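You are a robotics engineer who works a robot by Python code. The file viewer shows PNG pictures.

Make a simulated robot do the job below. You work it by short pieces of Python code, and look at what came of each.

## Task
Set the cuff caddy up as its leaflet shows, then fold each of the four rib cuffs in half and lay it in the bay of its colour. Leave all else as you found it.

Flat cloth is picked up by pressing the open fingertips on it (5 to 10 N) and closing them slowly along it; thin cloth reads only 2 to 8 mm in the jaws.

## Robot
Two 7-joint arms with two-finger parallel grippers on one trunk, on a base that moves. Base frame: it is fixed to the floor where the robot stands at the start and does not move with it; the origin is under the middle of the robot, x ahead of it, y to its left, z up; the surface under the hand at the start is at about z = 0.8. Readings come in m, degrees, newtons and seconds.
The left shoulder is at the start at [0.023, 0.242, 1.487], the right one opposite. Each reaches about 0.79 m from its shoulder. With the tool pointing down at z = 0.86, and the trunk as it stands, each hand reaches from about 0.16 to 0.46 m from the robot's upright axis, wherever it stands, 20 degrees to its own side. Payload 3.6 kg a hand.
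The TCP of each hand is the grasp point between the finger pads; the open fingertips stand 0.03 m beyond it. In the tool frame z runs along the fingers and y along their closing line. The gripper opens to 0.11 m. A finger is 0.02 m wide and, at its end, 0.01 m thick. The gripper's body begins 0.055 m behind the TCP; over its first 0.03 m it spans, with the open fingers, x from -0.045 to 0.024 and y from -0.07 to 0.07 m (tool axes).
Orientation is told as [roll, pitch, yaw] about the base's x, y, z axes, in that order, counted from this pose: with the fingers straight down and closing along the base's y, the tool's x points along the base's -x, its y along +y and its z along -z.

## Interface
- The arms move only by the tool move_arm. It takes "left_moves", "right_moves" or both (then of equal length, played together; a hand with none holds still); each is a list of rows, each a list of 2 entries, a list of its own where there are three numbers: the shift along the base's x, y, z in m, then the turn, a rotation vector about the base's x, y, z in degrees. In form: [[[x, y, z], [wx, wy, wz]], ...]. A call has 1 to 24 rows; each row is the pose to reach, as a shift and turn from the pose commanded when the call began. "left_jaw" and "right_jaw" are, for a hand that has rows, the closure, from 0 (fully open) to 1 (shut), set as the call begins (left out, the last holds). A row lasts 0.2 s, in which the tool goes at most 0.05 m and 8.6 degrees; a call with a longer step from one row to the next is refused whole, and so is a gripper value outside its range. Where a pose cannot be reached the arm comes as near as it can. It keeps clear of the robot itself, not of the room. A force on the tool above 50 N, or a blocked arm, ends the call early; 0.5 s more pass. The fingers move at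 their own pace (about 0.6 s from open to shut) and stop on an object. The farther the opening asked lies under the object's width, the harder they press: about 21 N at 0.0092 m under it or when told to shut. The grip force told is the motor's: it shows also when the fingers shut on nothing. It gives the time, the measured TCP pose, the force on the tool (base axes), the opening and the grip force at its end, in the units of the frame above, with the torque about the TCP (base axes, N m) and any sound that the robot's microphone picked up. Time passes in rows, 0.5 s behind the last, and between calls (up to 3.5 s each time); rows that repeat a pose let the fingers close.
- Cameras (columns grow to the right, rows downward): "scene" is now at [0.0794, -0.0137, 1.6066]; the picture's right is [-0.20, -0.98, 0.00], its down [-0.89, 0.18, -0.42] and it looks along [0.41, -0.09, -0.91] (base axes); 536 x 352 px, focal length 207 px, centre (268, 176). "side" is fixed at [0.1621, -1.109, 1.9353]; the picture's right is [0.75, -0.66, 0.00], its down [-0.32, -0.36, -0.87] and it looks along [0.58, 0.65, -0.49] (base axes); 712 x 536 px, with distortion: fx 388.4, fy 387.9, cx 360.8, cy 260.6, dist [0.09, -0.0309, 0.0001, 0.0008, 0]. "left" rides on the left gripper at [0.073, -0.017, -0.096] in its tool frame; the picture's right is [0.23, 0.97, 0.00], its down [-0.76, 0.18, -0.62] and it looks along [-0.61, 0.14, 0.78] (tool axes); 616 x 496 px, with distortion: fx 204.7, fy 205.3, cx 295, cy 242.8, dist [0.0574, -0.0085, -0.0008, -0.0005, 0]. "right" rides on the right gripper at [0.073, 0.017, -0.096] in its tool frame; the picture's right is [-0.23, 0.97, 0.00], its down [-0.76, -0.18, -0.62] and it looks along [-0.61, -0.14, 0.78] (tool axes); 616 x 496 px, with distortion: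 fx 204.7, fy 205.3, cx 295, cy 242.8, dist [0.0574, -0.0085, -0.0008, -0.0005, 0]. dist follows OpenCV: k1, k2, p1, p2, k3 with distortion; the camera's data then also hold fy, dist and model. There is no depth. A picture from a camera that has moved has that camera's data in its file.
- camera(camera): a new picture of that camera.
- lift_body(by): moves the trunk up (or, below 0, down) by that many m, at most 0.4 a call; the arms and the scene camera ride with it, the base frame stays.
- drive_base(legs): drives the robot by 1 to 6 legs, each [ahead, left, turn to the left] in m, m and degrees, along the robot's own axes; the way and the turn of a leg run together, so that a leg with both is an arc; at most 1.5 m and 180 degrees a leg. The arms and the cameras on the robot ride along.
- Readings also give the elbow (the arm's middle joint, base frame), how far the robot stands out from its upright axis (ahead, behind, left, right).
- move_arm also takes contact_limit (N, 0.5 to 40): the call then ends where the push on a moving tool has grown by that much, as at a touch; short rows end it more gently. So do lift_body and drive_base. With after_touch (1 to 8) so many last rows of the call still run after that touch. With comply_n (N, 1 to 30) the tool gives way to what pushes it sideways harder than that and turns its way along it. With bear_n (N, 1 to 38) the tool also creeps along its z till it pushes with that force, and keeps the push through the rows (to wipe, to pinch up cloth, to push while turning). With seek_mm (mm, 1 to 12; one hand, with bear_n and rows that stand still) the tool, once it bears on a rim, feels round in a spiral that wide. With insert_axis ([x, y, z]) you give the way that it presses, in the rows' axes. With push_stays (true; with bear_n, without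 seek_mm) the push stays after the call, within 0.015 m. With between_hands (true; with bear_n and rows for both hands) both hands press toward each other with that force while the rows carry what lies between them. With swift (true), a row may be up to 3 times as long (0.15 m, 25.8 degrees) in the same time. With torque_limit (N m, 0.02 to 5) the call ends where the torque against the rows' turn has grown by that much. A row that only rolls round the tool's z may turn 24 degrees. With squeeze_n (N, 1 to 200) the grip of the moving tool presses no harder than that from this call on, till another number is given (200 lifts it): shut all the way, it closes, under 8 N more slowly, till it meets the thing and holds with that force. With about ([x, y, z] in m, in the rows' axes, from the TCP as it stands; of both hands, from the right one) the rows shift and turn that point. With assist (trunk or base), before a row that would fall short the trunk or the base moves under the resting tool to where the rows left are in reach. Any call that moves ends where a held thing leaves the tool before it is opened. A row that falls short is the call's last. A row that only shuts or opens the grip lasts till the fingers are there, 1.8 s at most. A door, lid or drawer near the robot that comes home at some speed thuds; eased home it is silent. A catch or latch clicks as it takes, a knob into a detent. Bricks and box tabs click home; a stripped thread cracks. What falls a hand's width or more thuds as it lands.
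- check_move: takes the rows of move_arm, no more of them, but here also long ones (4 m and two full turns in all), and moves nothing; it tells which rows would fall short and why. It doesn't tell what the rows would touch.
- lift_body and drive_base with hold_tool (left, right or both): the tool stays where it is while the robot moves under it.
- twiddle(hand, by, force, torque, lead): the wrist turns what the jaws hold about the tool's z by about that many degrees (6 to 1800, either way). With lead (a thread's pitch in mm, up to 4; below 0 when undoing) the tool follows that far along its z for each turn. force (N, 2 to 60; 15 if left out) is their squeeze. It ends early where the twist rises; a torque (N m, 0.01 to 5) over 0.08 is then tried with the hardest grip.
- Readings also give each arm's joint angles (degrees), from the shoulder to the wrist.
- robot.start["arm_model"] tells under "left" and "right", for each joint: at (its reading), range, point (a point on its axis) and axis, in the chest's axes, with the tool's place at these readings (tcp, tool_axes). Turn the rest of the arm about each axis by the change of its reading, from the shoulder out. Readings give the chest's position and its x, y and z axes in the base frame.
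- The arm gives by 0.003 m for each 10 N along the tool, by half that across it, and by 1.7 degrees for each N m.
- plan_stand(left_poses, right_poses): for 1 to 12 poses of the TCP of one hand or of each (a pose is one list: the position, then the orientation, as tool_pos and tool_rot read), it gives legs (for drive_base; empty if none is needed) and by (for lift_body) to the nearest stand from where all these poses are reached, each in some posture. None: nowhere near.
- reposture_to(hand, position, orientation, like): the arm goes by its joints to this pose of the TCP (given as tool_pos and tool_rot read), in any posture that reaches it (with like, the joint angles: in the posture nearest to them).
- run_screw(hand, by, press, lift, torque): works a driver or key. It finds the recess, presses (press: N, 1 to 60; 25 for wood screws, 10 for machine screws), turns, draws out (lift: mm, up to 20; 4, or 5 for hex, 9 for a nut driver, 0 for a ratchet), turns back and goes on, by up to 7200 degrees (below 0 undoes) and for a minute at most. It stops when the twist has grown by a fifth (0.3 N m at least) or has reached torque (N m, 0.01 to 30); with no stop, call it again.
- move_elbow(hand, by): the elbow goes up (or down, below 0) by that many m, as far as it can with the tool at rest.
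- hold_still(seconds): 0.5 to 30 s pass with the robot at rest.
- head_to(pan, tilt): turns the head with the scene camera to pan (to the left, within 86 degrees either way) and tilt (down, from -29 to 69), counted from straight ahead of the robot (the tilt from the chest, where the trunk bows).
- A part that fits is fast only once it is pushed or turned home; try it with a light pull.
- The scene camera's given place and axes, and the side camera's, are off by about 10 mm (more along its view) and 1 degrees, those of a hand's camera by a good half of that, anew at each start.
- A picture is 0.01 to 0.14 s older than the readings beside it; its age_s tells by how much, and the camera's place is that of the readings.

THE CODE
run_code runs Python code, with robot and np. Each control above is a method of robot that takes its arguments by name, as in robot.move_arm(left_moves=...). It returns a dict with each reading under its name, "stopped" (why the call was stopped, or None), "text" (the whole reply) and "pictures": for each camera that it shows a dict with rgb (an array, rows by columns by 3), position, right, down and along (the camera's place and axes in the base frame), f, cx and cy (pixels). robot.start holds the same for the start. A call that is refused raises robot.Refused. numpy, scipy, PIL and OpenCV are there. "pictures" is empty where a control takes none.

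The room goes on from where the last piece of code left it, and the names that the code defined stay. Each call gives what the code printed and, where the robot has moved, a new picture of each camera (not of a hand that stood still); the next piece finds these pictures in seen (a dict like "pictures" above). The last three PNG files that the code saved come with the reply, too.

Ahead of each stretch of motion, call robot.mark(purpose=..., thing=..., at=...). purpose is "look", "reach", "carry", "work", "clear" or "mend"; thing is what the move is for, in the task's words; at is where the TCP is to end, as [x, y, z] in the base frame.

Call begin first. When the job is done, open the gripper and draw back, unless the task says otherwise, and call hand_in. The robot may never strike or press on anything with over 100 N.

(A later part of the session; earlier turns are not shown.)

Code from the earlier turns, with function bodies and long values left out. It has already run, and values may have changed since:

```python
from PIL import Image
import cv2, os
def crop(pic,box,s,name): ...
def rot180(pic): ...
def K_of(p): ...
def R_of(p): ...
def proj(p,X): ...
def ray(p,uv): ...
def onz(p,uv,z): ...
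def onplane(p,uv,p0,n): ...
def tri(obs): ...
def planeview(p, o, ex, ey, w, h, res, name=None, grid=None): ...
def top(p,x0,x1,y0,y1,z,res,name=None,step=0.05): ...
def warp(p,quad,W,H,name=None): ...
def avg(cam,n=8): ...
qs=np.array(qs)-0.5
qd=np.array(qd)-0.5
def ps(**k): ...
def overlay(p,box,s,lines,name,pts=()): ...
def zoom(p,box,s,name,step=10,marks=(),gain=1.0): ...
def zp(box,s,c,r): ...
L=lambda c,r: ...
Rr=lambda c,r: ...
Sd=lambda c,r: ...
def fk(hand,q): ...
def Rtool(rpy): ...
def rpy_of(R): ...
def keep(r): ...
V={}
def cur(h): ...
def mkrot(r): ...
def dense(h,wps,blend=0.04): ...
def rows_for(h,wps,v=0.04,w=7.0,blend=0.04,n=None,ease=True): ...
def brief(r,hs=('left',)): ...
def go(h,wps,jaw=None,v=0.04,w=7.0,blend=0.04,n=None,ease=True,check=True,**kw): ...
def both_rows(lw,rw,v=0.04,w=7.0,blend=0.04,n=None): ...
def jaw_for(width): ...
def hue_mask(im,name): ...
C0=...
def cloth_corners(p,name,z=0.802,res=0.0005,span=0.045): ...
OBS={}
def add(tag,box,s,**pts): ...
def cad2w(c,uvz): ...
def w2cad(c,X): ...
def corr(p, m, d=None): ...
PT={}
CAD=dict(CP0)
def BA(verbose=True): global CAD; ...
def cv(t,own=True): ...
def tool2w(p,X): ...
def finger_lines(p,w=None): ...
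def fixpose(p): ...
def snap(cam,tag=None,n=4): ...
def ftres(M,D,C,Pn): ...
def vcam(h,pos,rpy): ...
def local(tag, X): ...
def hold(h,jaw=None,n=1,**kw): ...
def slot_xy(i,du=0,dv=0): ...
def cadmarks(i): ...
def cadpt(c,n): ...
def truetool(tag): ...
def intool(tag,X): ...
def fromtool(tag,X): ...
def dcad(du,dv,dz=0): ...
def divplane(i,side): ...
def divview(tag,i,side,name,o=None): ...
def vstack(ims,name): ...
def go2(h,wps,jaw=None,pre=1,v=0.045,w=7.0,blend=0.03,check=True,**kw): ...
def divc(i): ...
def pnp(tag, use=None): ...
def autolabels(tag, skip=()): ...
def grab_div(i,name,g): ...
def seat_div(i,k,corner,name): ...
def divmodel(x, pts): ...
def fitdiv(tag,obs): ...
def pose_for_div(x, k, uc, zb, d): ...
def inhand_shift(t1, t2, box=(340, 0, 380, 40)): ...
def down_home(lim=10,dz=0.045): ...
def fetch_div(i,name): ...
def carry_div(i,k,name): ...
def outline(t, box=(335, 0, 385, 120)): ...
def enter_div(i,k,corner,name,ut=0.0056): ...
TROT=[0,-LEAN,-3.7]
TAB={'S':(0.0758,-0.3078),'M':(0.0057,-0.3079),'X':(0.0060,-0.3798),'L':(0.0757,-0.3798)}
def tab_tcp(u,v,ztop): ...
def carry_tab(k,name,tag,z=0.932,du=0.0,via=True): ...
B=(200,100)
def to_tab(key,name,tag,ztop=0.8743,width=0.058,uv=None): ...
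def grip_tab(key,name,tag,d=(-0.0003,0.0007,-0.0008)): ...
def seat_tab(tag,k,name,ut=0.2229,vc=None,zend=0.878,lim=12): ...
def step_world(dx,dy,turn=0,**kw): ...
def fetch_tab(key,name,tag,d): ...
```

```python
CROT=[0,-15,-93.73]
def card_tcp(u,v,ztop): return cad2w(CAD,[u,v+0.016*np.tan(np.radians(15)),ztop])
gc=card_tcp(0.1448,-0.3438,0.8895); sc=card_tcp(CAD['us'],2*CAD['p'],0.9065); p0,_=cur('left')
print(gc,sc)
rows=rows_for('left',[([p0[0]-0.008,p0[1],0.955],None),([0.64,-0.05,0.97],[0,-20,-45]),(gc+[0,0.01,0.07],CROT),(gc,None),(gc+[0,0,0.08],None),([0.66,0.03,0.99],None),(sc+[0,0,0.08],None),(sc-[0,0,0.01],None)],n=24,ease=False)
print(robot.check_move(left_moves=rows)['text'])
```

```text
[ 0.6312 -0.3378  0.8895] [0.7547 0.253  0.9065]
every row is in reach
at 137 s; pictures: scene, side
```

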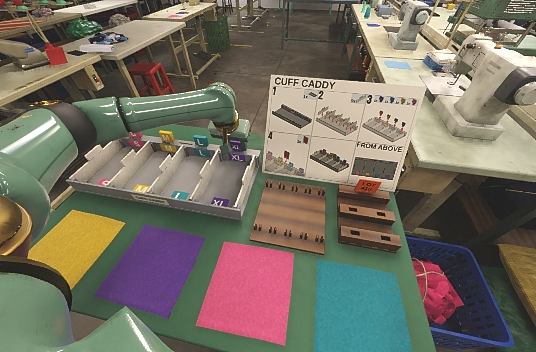

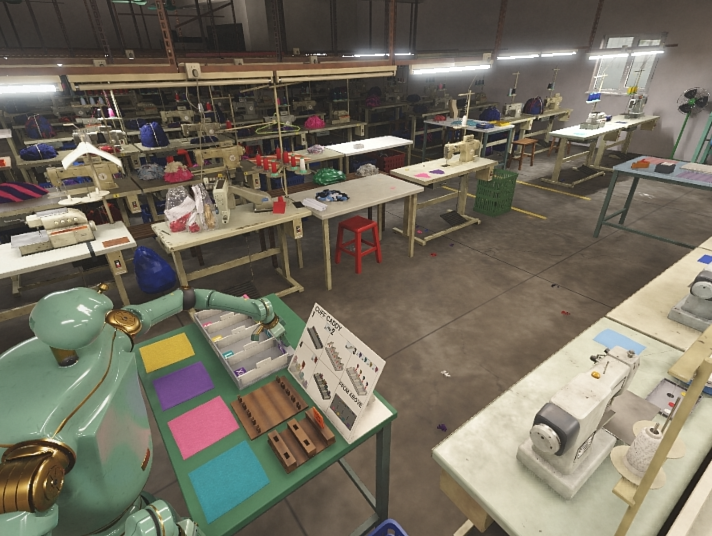

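```python
robot.mark(purpose='reach',thing='lot card',at=gc.tolist())
go2('left',[([p0[0]-0.008,p0[1],0.955],None),([0.64,-0.05,0.97],[0,-20,-38]),(gc+[0,0.012,0.075],CROT),(gc+[0,0.012,0.045],None)],jaw=jaw_for(0.056),blend=0.025,v=0.045,w=7.5)
snap('left','c0'); print(V['c0']['tp'],V['c0']['tr'])
p=cv('c0',False)
overlay(p,(170,60,440,300),5,[(l,'red') for l in finger_lines(p)],'a.png',[(PT[n],n) for n in PT if n[:2] in('C_',) or n[0]=='b'])
```

```text
left pos [0.6308, -0.3266, 0.934] rot [0.2, -14.7, -93.9] F [-0.4, 0.0, 0.0] T [0.03, -0.02, -0.03] w 0.0564 gf 0.1 q [78.4, 10.5, -60.2, 54.3, 97.1, -102.3, 4.7] elb [0.4961, -0.0241, 1.0931]
t 140.5 stopped None chest [0.084, -0.1015, 1.1884] ["left joints allow a turn about the tool's z of: [170.0, -170.0]"]
[ 0.633  -0.3277  0.9339] [  0.0952 -14.8314 -93.8815]
at 140 s; pictures: scene, left, side, a.png
```

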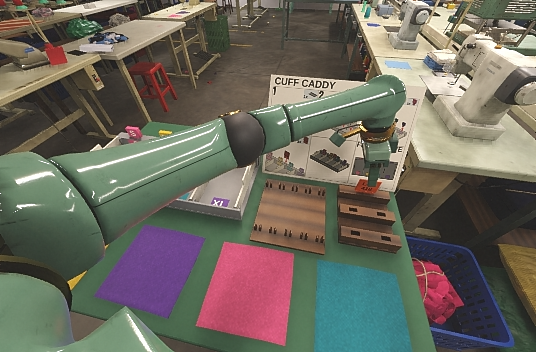

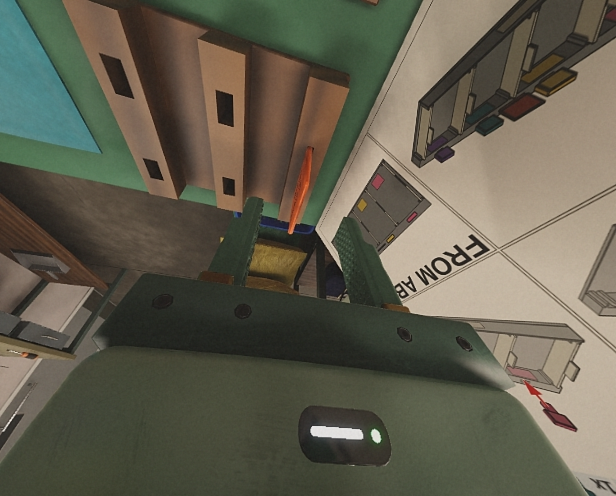

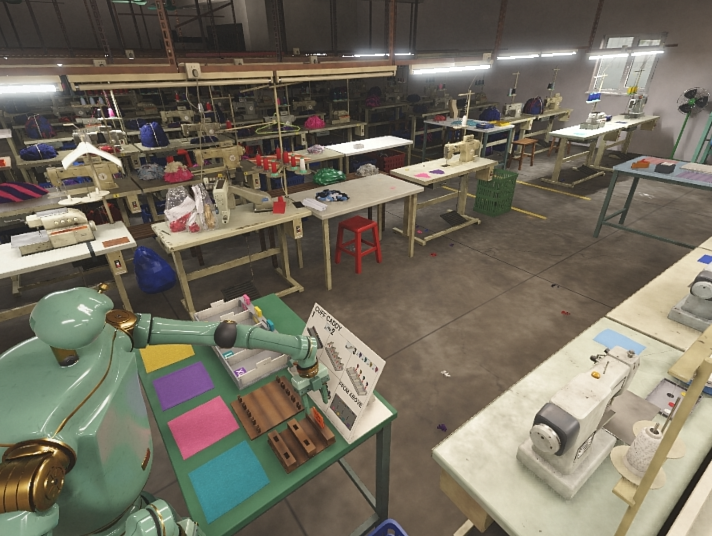

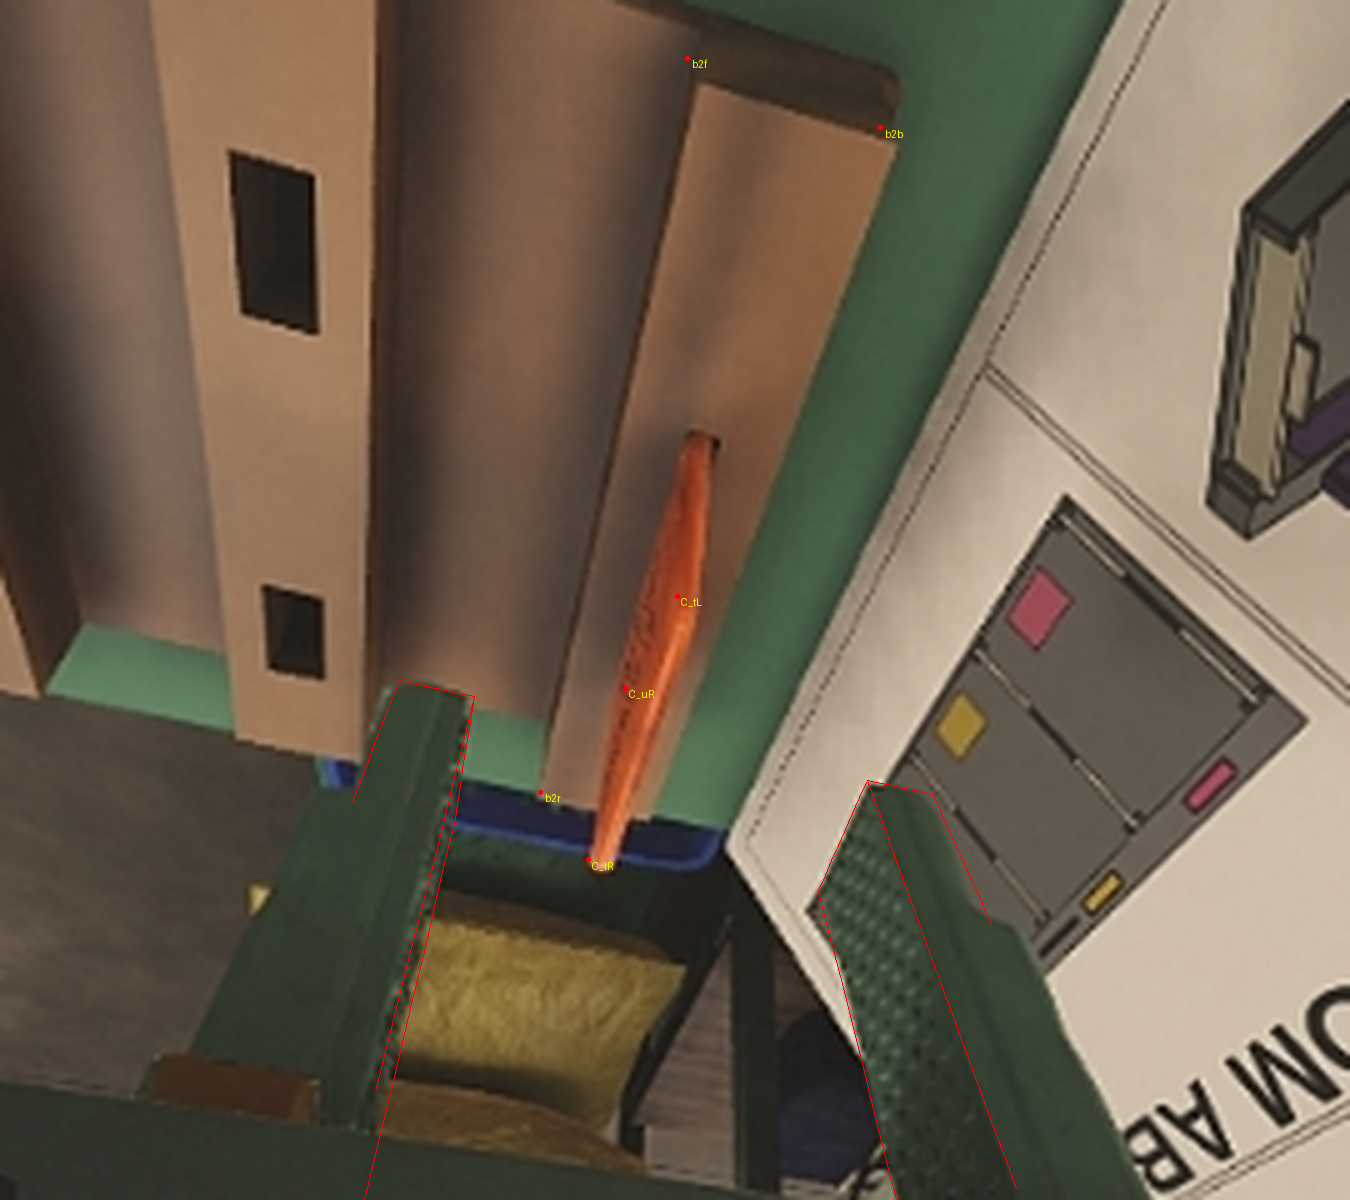

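```python
PT['skS']=cad2w(CAD,[0.0755,-0.3078,0.8345]); PT['skL']=cad2w(CAD,[0.0755,-0.3798,0.8345]); PT['skM']=cad2w(CAD,[0.0055,-0.3078,0.8345]); PT['skX']=cad2w(CAD,[0.0055,-0.3798,0.8345])
for n,c in dict(b2f=(0.1314,-0.2735),b2b=(0.1594,-0.2735),b2r=(0.1314,-0.4145)).items(): PT[n+'2']=cad2w(CAD,[c[0],c[1],0.8345])
add('c0',(170,60),5,b2f2=(698,84),b2b2=(897,147),b2r2=(545,806),skS=(275,242),skL=(294,632))
OBS['c0'].update(cloth_corners(V['c0'],'teal')); print(OBS['c0'].keys())
pnp('c0'); q=cv('c0')
print(w2cad(CAD,onz(q,[zp((170,60),5,685,612),zp((170,60),5,602,868)],0.8885)))
print('slot end',w2cad(CAD,onz(q,[zp((170,60),5,688,431),zp((170,60),5,720,439)],0.8345)))
print(w2cad(CAD,truetool('c0')[0]),rpy_of(truetool('c0')[1]))
print(tri([(q,zp((170,60),5,602,868)),(cv('tL0'),zp((280,200),15,205,722))]),tri([(q,zp((170,60),5,685,612)),(cv('tS0'),zp((130,60),4,594,800))]))
```

```text
dict_keys(['b2f2', 'b2b2', 'b2r2', 'skS', 'skL', 'teal1'])
c0 d [-1.2  1.5 -2. ] [0.04 0.09 0.03] rms 0.84 6
[[ 0.1422 -0.3138  0.8885]
 [ 0.1423 -0.3699  0.8885]]
slot end [[ 0.1425 -0.3176  0.8345]
 [ 0.1481 -0.3175  0.8345]]
[ 0.1446 -0.3278  0.932 ] [  0.0006 -14.7987 -93.8297]
(array([ 0.6272, -0.3696,  0.888 ]), [array([0.2, 0.7]), array([ 0.4, -0.5])]) (array([ 0.6305, -0.3128,  0.888 ]), [array([0.1, 0.5]), array([ 0.3, -0.2])])
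at 140 s; pictures: none, as the robot has not moved
```

```python
t,R=truetool('c0'); dlt=cad2w(CAD,[0.1451,-0.3385,0.888])-t; p0,_=cur('left')
robot.mark(purpose='reach',thing='lot card',at=(p0+dlt).tolist())
go('left',[(p0+dlt,[0,-15,-93.78])],jaw=jaw_for(0.02),v=0.018)
hold('left',1.0)
snap('left','c1'); print(V['c1']['tp'],V['c1']['tr'])
zoom(V['c1'],(220,100,400,300),6,'a.png',gain=1.3)
```

```text
left pos [0.6298, -0.3379, 0.8897] rot [0.0, -14.7, -93.9] F [0.2, 0.0, 0.2] T [0.02, 0.04, -0.03] w 0.0205 gf 0.2 q [75.9, 6.4, -60.5, 46.1, 91.8, -95.2, -2.3] elb [0.4821, -0.042, 1.0799]
t 141.7 stopped None chest [0.084, -0.1016, 1.1884] ["left joints allow a turn about the tool's z of: [170.0, -170.0]"]
left pos [0.6305, -0.3371, 0.89] rot [0.0, -14.6, -93.8] F [0.5, 0.0, 0.3] T [0.05, 0.07, -0.04] w 0.0034 gf 20.9 q [76.0, 6.4, -60.4, 46.0, 91.9, -95.3, -2.4] elb [0.4821, -0.042, 1.0799]
t 142.2 stopped None chest [0.0839, -0.1014, 1.1884] ['left_mean force: [0.47, 0.08, 0.4]', 'right_mean force: [0.31, -0.09, 0.56]', "left joints allow a turn about the tool's z of: [170.0, -170.0]"]
[ 0.6328 -0.3384  0.8898] [ -0.0705 -14.7475 -93.8477]
at 142 s; pictures: scene, left, side, a.png
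```

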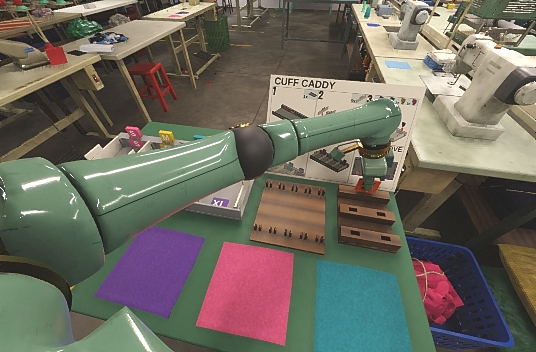

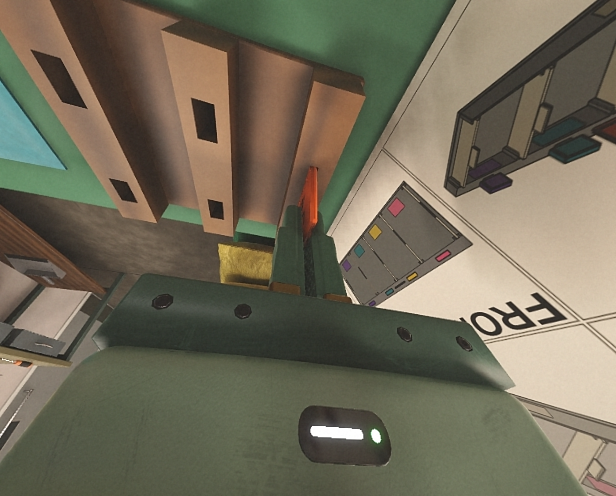

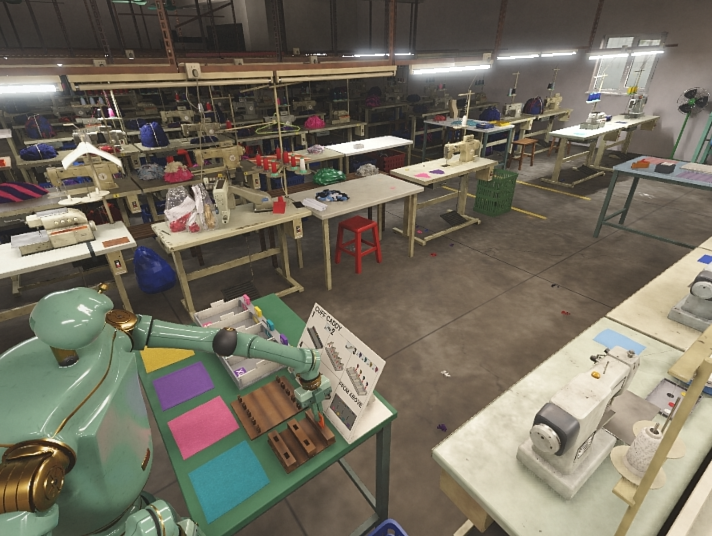

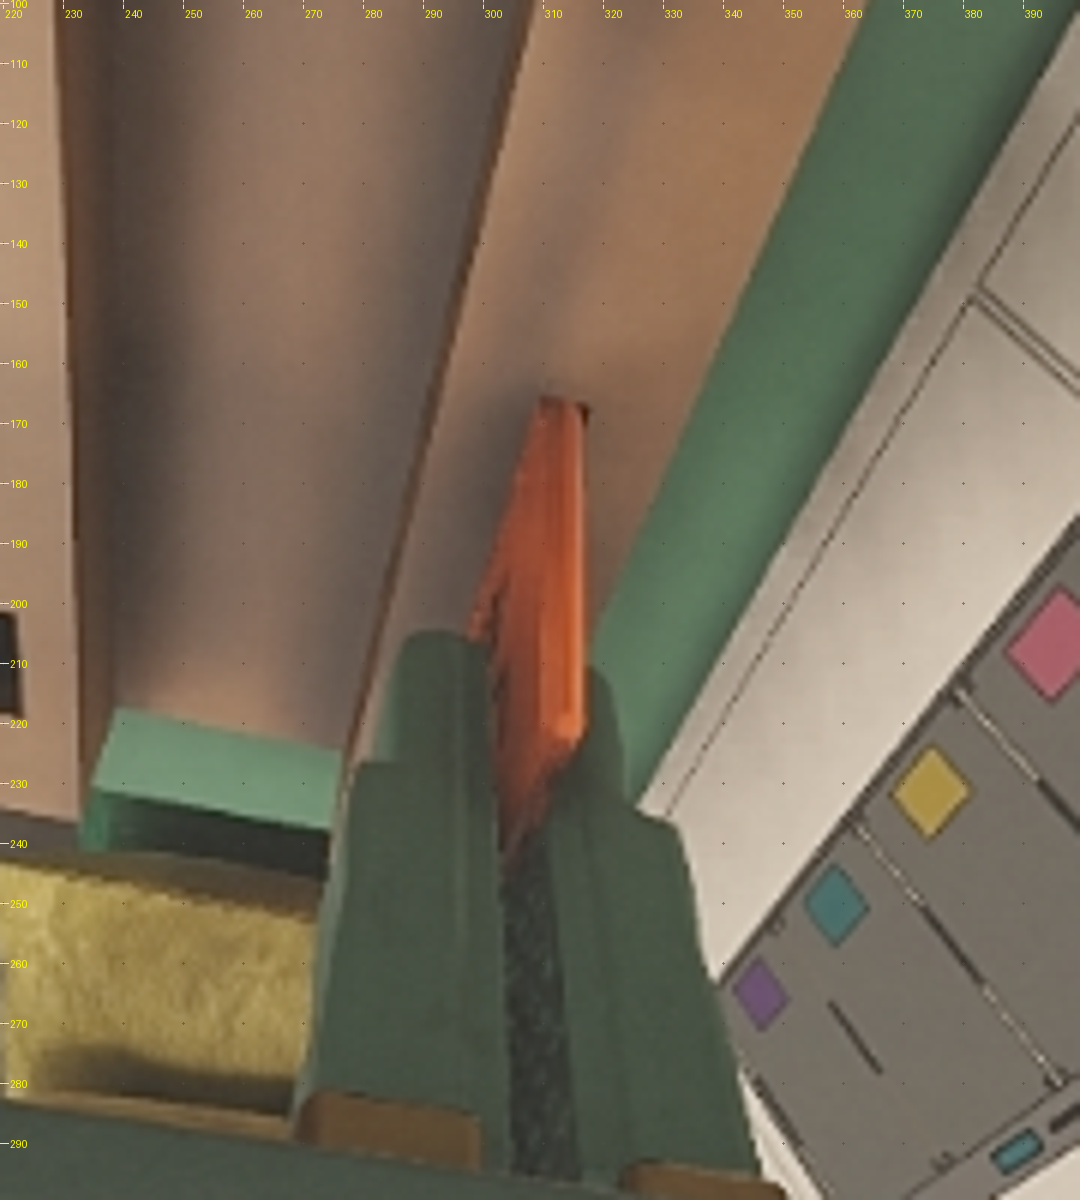

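```python
p0,_=cur('left'); s=sc+[0.001,-0.0005,0]
robot.mark(purpose='carry',thing='lot card',at=sc.tolist())
go('left',[([p0[0],p0[1],0.985],None),([0.655,0.02,0.99],None),([s[0],s[1],0.992],[0,-14.8,-93.73]),([s[0],s[1],0.943],None)],blend=0.025,v=0.046)
snap('left','c2'); snap('scene','s20'); print(V['c2']['tp'],V['c2']['tr']); print(list(autolabels('c2')))
zoom(V['c2'],(240,100,380,260),8,'a.png')
overlay(cv('c2',False),(0,0,616,330),2.3,[],'b.png',[(cadpt(CAD,n),n) for n in ['slotR','slotL','brTR','fwTR']+['rB%d%s'%(k,s) for k in range(4) for s in 'ab']+['rF%d%s'%(k,s) for k in range(3) for s in 'ab']+['wl%d%s'%(k,s) for k in range(3) for s in ('BR','BL','TR','TL')]+['fl%d%s'%(k,s) for k in range(3) for s in 'RL']])
```

```text
left pos [0.7533, 0.2541, 0.943] rot [0.3, -14.9, -93.5] F [0.0, -0.1, -0.1] T [0.02, 0.02, -0.02] w 0.0034 gf 20.8 q [61.1, 69.0, -39.5, 46.6, 122.3, -112.5, -54.3] elb [0.466, 0.285, 1.1271]
t 146.3 stopped None chest [0.0837, -0.1011, 1.1897] ["left joints allow a turn about the tool's z of: [120.0, -230.0]"]
[0.7553 0.2529 0.9428] [  0.1906 -15.0663 -93.5216]
['fl1R', 'wl2BR']
at 146 s; pictures: scene, left, side, a.png, b.png
```

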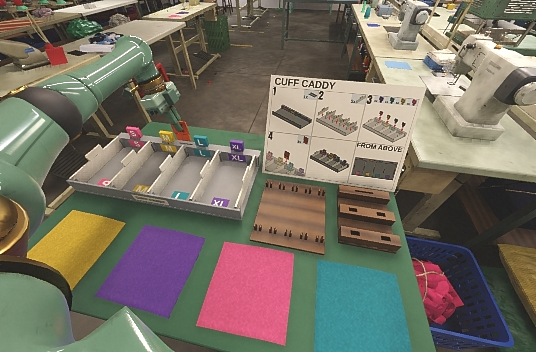

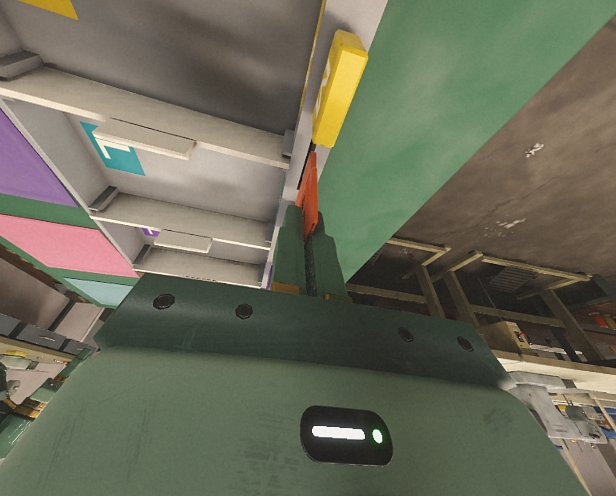

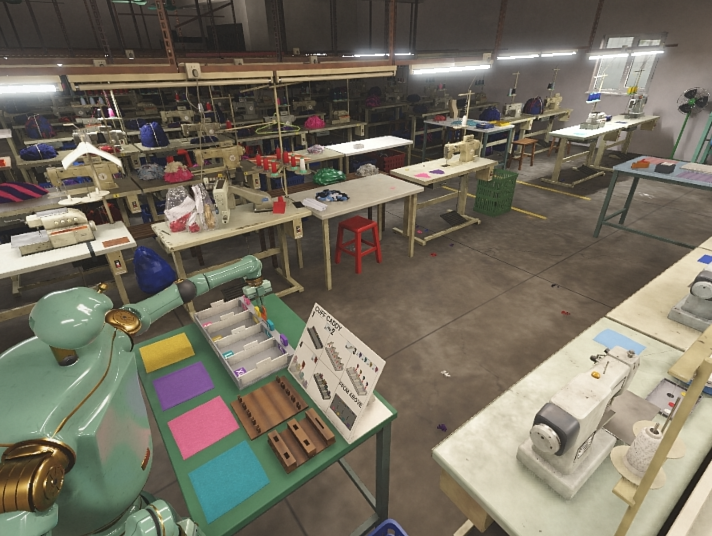

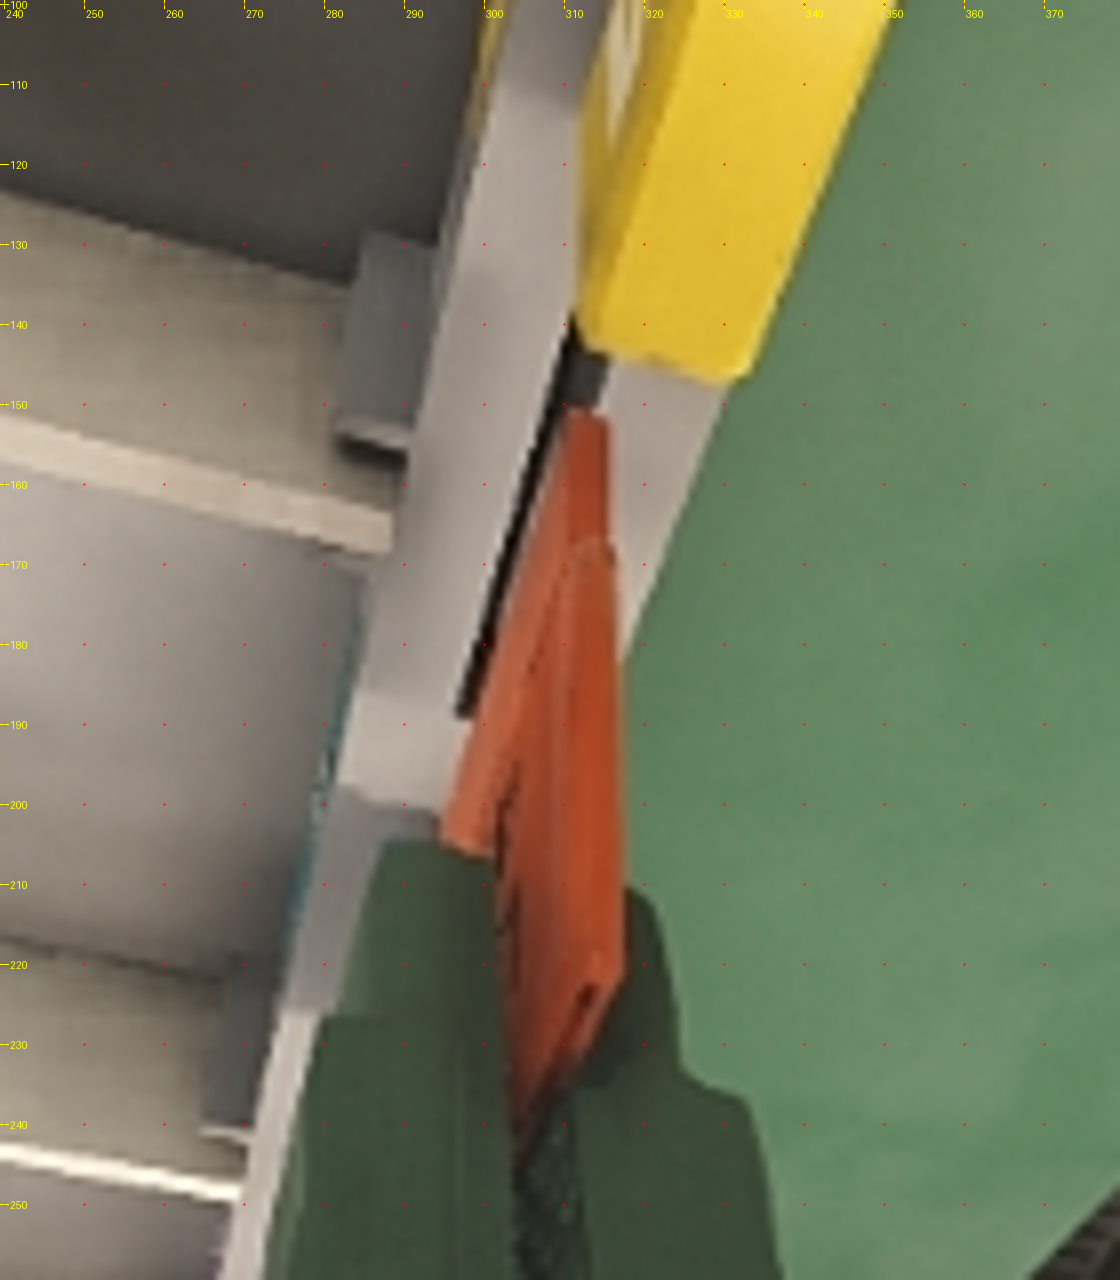

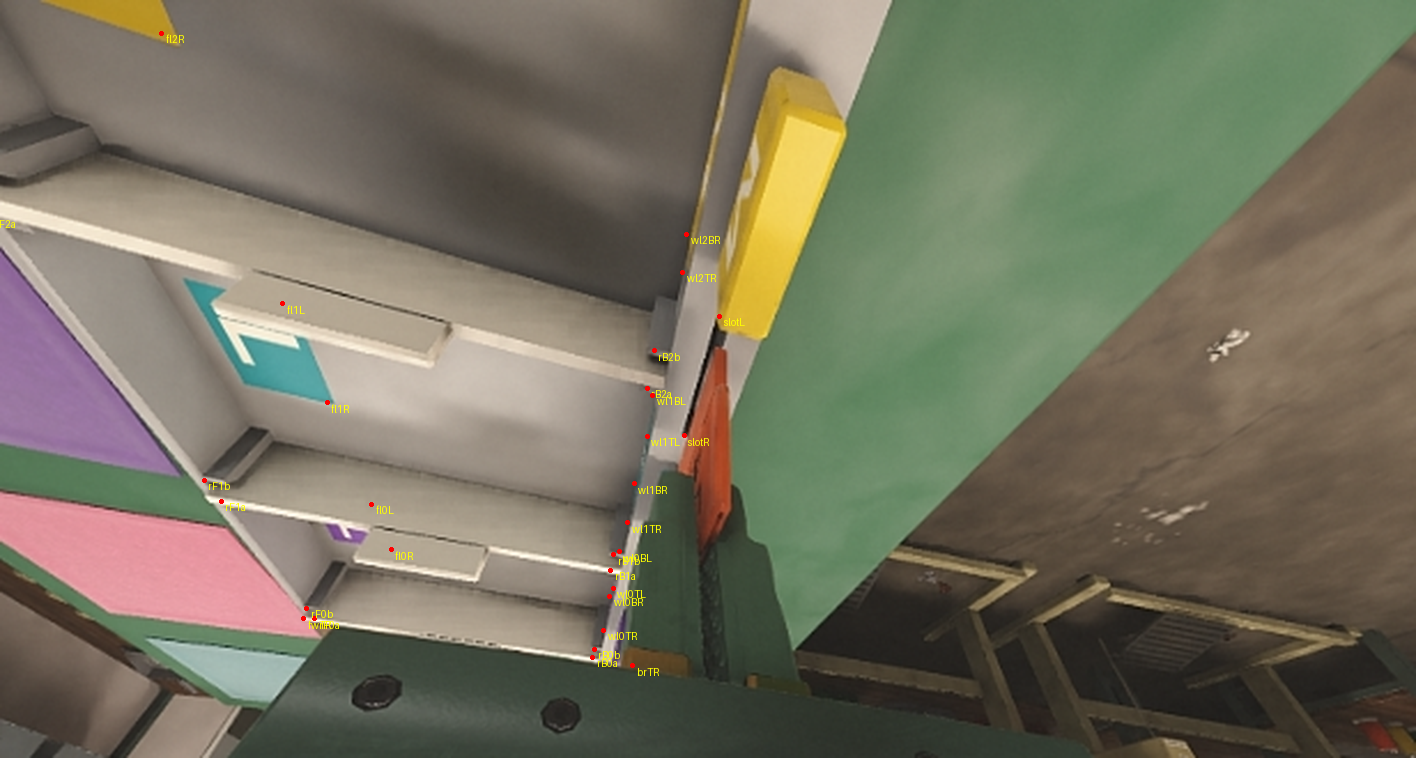

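```python
B2=(240,100)
OBS['c2']={}
add('c2',(0,0),2.3,fl2R=(179,45),fl1R=(333,404),fn1L=(183,278),fn1R=(243,381))
add('c2',B2,8,rB2b=(376,438),rB1b=(228,1135))
PT['slotRf']=cad2w(CAD,[CAD['us']-0.0026,2*CAD['p']-0.0256,CAD['zt2']]); add('c2',B2,8,slotRf=(455,717))
pnp('c2'); q=cv('c2')
f=lambda pts,z=CAD['zt2']:w2cad(CAD,onz(q,[zp(B2,8,*a) for a in pts],z))
print('rail front',f([(412,470),(337,785),(500,60)]),'\nrail back',f([(727,385),(625,650)]),'\nslot front',f([(573,320),(455,717)]),'\nslot back',f([(610,358),(600,400)]))
print('tool',w2cad(CAD,truetool('c2')[0]),rpy_of(truetool('c2')[1]))
# the card as it stood in the stand
add('c1',(0,0),1,skS=(204.5,121.5),skL=(216.3,210),skM=(59,78),skX=(124.5,191)); 
zoom(V['c1'],(20,20,380,250),3.8,'a.png')
crop(V['s20'],(150,95,220,165),16,'b.png')
```

```text
c2 d [-2.   2.3  1.6] [0.01 0.06 0.14] rms 0.47 7
rail front [[0.2148 0.259  0.853 ]
 [0.2147 0.2139 0.853 ]
 [0.2141 0.2982 0.853 ]] 
rail back [[0.244  0.2764 0.853 ]
 [0.2441 0.2436 0.853 ]] 
slot front [[0.2269 0.2786 0.853 ]
 [0.227  0.2287 0.853 ]] 
slot back [[0.2316 0.276  0.853 ]
 [0.232  0.2716 0.853 ]]
tool [0.2279 0.2602 0.9444] [  0.1245 -15.0564 -93.3643]
at 146 s; pictures: a.png, b.png
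```

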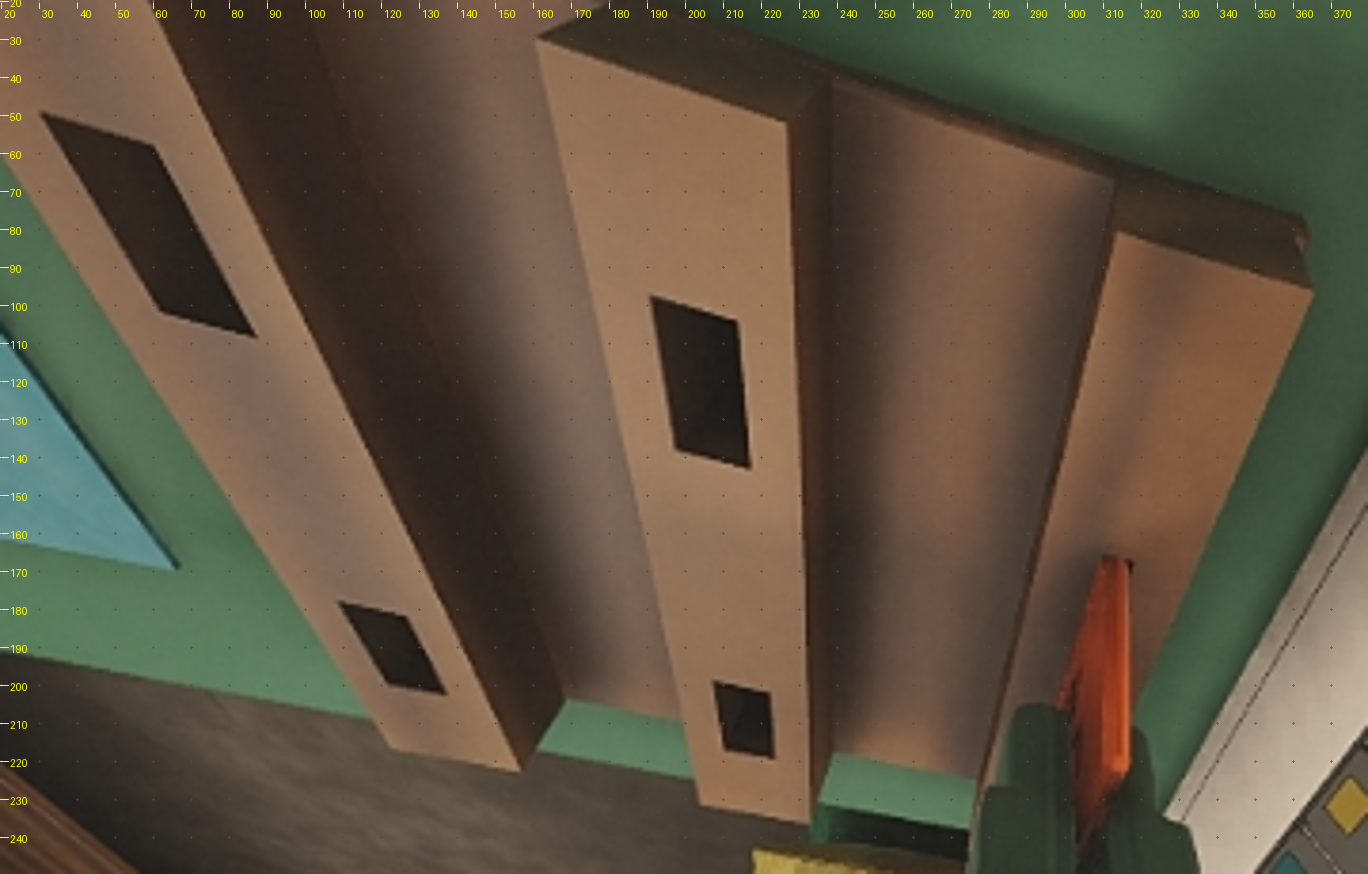

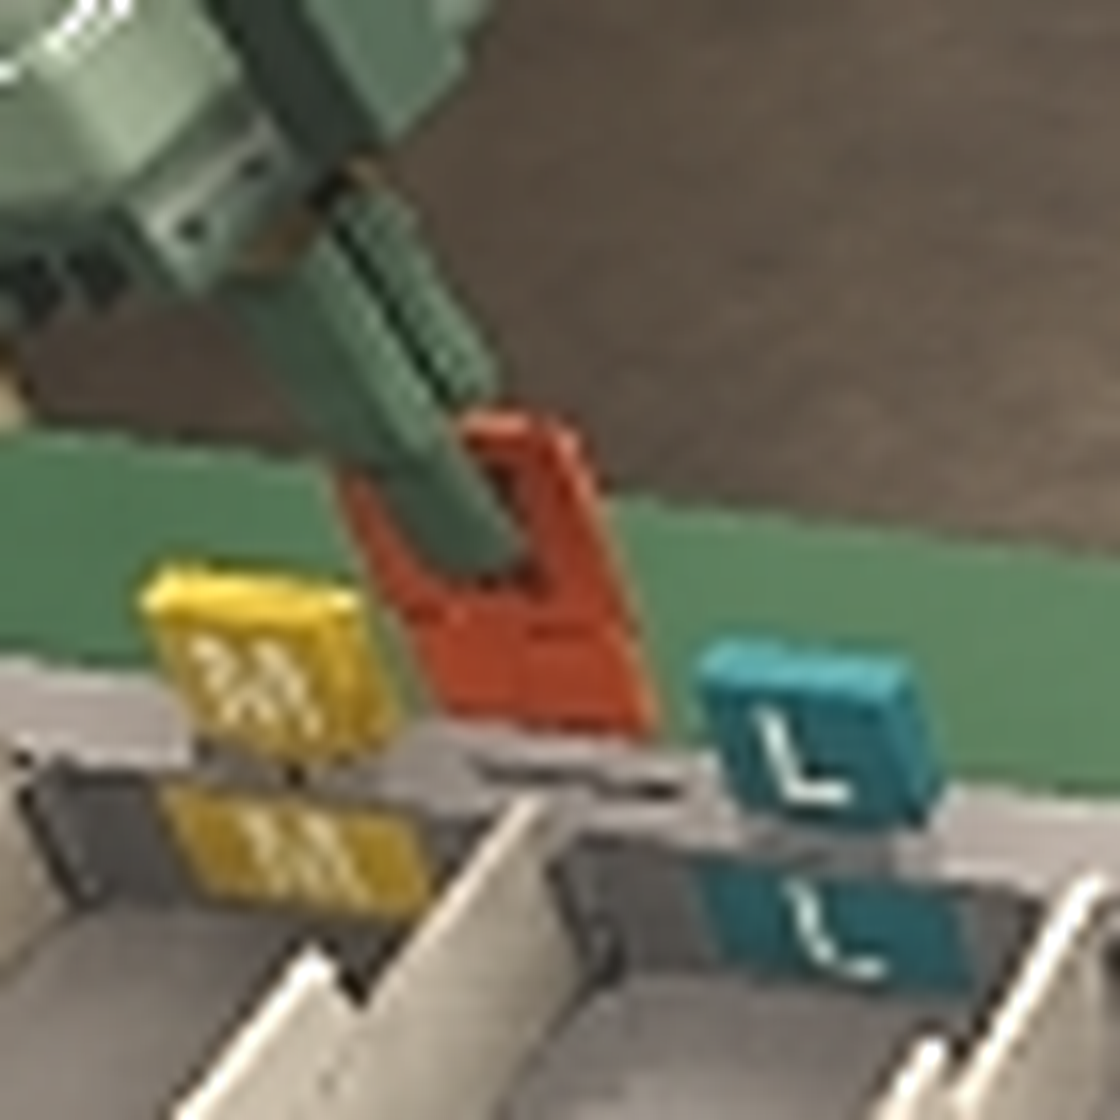

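```python
OBS['c1']={}
PT['b1f2']=cad2w(CAD,[0.0614,-0.2735,0.8345]); PT['b1b2']=cad2w(CAD,[0.0894,-0.2735,0.8345]); PT['b1r2']=cad2w(CAD,[0.0614,-0.4145,0.8345]); PT['b1s2']=cad2w(CAD,[0.0894,-0.4145,0.8345]); PT['b0s2']=cad2w(CAD,[0.0194,-0.4145,0.8345])
add('c1',(20,20),3.8,b1f2=(535,37),b1b2=(787,123),b2f2=(1116,231),b2b2=(1314,292),b1r2=(699,805),b1s2=(810,824),b0s2=(521,772),skS=(704,386),skL=(745,722),skM=(156,233),skX=(394,649))
pnp('c1'); q1=cv('c1')
print('tool',w2cad(CAD,truetool('c1')[0]),rpy_of(truetool('c1')[1]))
print('stand slot end',w2cad(CAD,onz(q1,[zp((220,100),6,541,395),zp((220,100),6,590,407)],0.8345)))
ev=dcad(0,1); eu=dcad(1,0)
print('top corner',w2cad(CAD,onz(q1,[zp((220,100),6,566,742)],0.888)))
for v in (-0.318,-0.3188,-0.3195):
    X=onplane(q1,[zp(B2,8,570,407),zp(B2,8,607,418)],cad2w(CAD,[0,v,0]),ev); Xt=intool('c1',X)
    print(v,w2cad(CAD,X).ravel(),'-> now',w2cad(CAD,fromtool('c2',Xt)).ravel())
for z in (0.809,0.811,0.813):
    X=onz(q1,[zp(B2,8,570,407),zp(B2,8,440,825)],z); print(z,w2cad(CAD,X).ravel(),'-> now',w2cad(CAD,fromtool('c2',intool('c1',X))).ravel())
print('slot',CAD['us'],2*CAD['p'])
```

```text
c1 d [-1.6  2.3 -1.3] [ 0.03 -0.09  0.15] rms 0.34 11
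tool [ 0.1447 -0.3378  0.8885] [  0.0162 -14.7161 -93.7177]
stand slot end [[ 0.1426 -0.3178  0.8345]
 [ 0.1485 -0.3178  0.8345]]
top corner [[ 0.1455 -0.317   0.888 ]]
-0.318 [ 0.1433 -0.318   0.8147  0.1468 -0.318   0.815 ] -> now [0.2265 0.2795 0.8705 0.2301 0.2795 0.8708]
-0.3188 [ 0.1435 -0.3188  0.8132  0.1471 -0.3188  0.8134] -> now [0.2267 0.2787 0.869  0.2304 0.2787 0.8693]
-0.3195 [ 0.1437 -0.3195  0.8119  0.1473 -0.3195  0.8121] -> now [0.2269 0.2779 0.8677 0.2306 0.278  0.8679]
0.809 [ 0.1441 -0.321   0.809   0.1437 -0.3755  0.809 ] -> now [0.2274 0.2764 0.8648 0.2274 0.2219 0.8652]
0.811 [ 0.1438 -0.3199  0.811   0.1434 -0.3738  0.811 ] -> now [0.2271 0.2775 0.8668 0.2271 0.2237 0.8671]
0.813 [ 0.1435 -0.3189  0.813   0.1431 -0.372   0.813 ] -> now [0.2268 0.2786 0.8688 0.2268 0.2254 0.8691]
slot 0.22948833965050883 0.2538135631765252
at 146 s; pictures: none, as the robot has not moved
```

```python
d=dcad(0.0008,0.0)
robot.mark(purpose='carry',thing='lot card',at=[0.754,0.254,0.905])
r=keep(robot.move_arm(left_moves=[[[d[0],d[1],-z],[0,0,0]] for z in (0.006,0.013,0.020,0.029,0.038,0.048)],contact_limit=8)); brief(r)
snap('left','c3'); snap('scene','s21'); print(V['c3']['tp'],V['c3']['tr'])
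zoom(V['c3'],(240,100,380,260),8,'a.png')
crop(V['s21'],(150,95,220,165),16,'b.png')
```

```text
left pos [0.7541, 0.2542, 0.9044] rot [0.3, -14.9, -93.4] F [-0.1, -0.7, 2.7] T [0.1, 0.01, -0.02] w 0.0034 gf 20.8 q [57.8, 66.2, -38.9, 42.5, 119.0, -106.7, -60.0] elb [0.469, 0.2761, 1.111]
t 148.8 stopped stopped in row 6 (left hand): the force on the tool changed by as much as was asked; the commanded pose now lies on the row's line, as far along as the tool got chest [0.0834, -0.1011, 1.1896] ["left joints allow a turn about the tool's z of: [110.0, -230.0]", "stopped in row 6 (left hand): the force on the tool changed by as much as was asked; the commanded pose now lies on the row's line, as far along as the tool got"]
[0.756  0.2531 0.9041] [  0.1959 -15.0117 -93.4442]
at 149 s; pictures: scene, left, side, a.png, b.png
```

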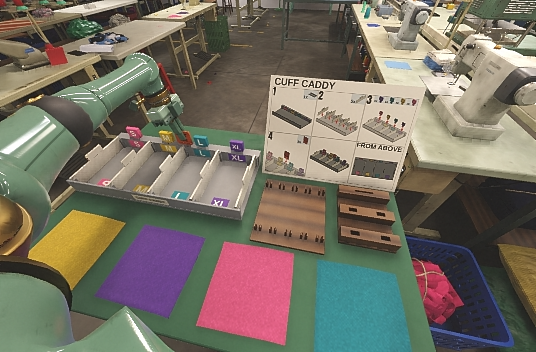

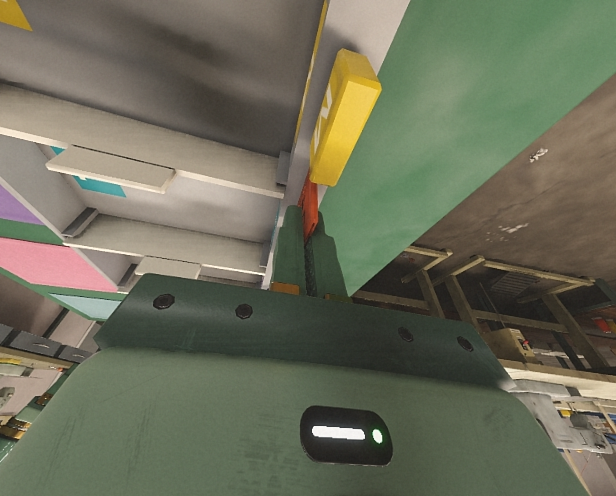

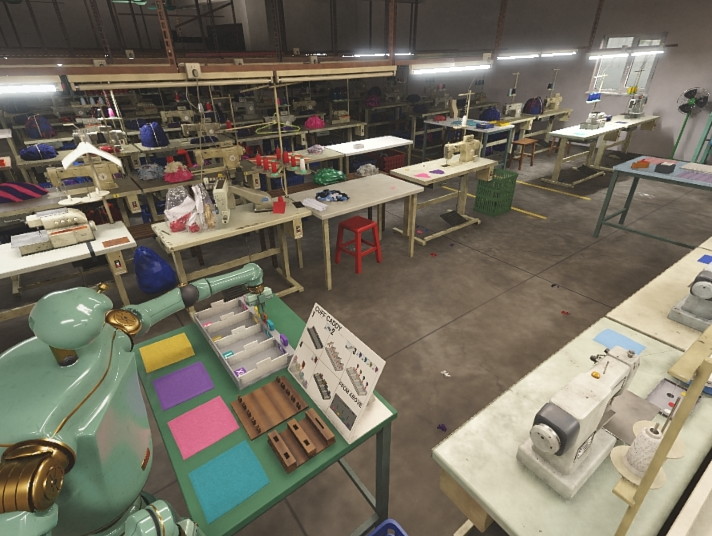

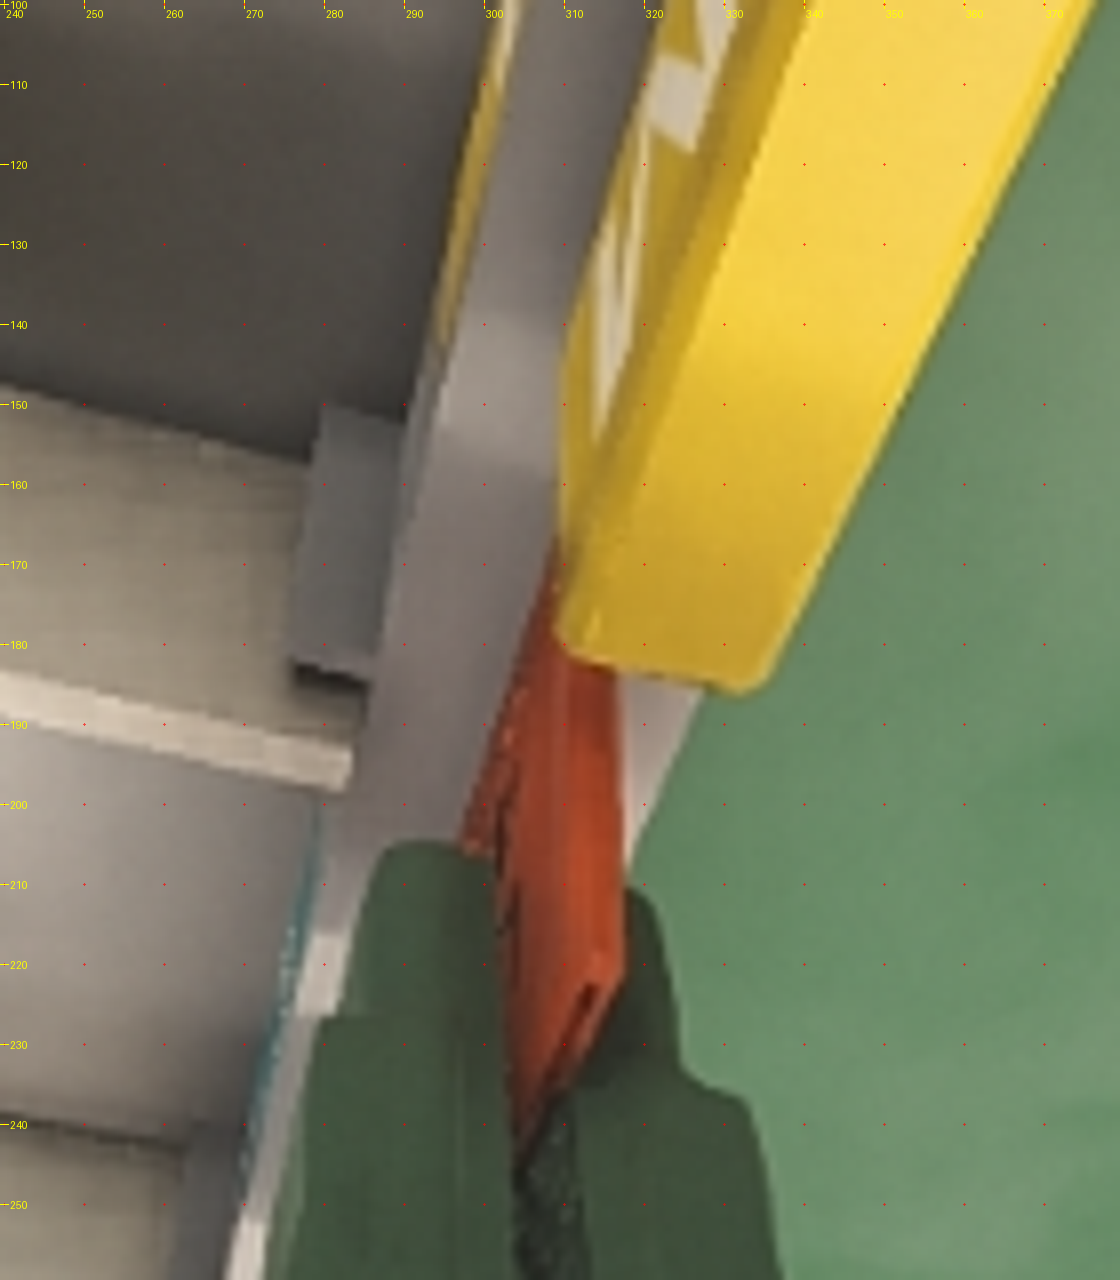

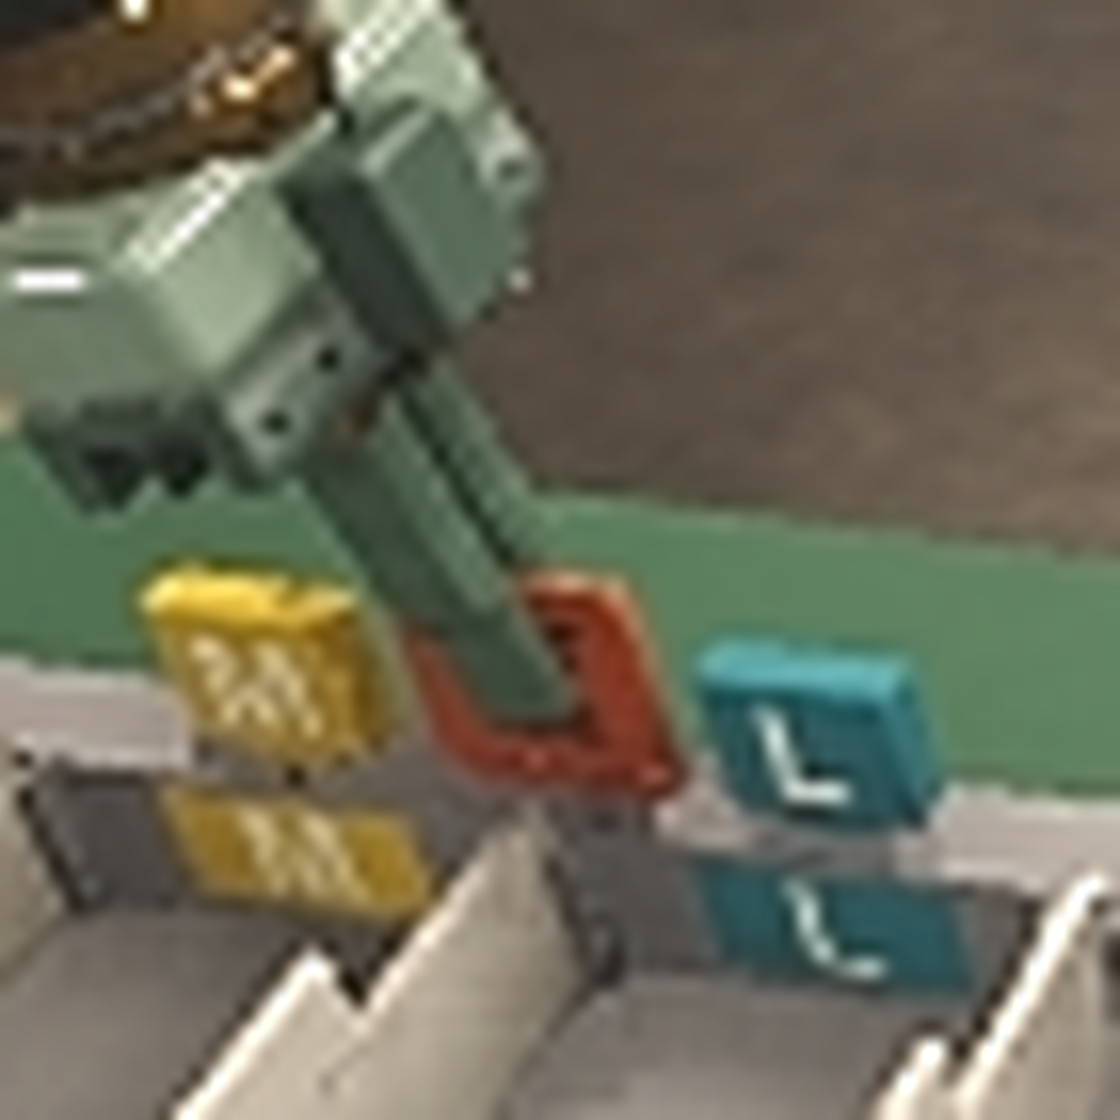

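```python
def enh(I,k=3):
    a=np.array(I).astype(float); g=cv2.GaussianBlur(a,(0,0),40); return Image.fromarray(np.clip(g+(a-g)*k,0,255).astype(np.uint8))
top(cv('left0'),0.25,0.5,0.06,0.54,0.8028,0.00035,'a.png',step=None)
enh(top(cv('r2'),0.22,0.46,-0.41,-0.17,0.8028,0.00022,step=None)).save('b.png')
enh(top(cv('l2'),0.25,0.49,0.06,0.30,0.8028,0.00022,step=None)).save('c.png')
for nme in C0:
    c=np.array([PT[nme+str(i)] for i in range(4)]); e=(c[0]-c[3]+c[1]-c[2]); print(nme,c.mean(0),np.degrees(np.arctan2(e[1],e[0])),[round(float(np.linalg.norm(c[i]-c[i-1])),4) for i in range(4)])
```

```text
yellow [0.3798 0.4116 0.8028] -6.419887670234432 [0.179, 0.1793, 0.1786, 0.1795]
purple [0.3648 0.177  0.8028] -5.285851553937541 [0.1778, 0.1781, 0.1782, 0.1782]
pink [ 0.3495 -0.0575  0.8028] -2.30506971207527 [0.1788, 0.1793, 0.1784, 0.1784]
teal [ 0.3347 -0.2915  0.8028] -3.1494422694164954 [0.1778, 0.1777, 0.1779, 0.1773]
at 149 s; pictures: a.png, b.png, c.png
```

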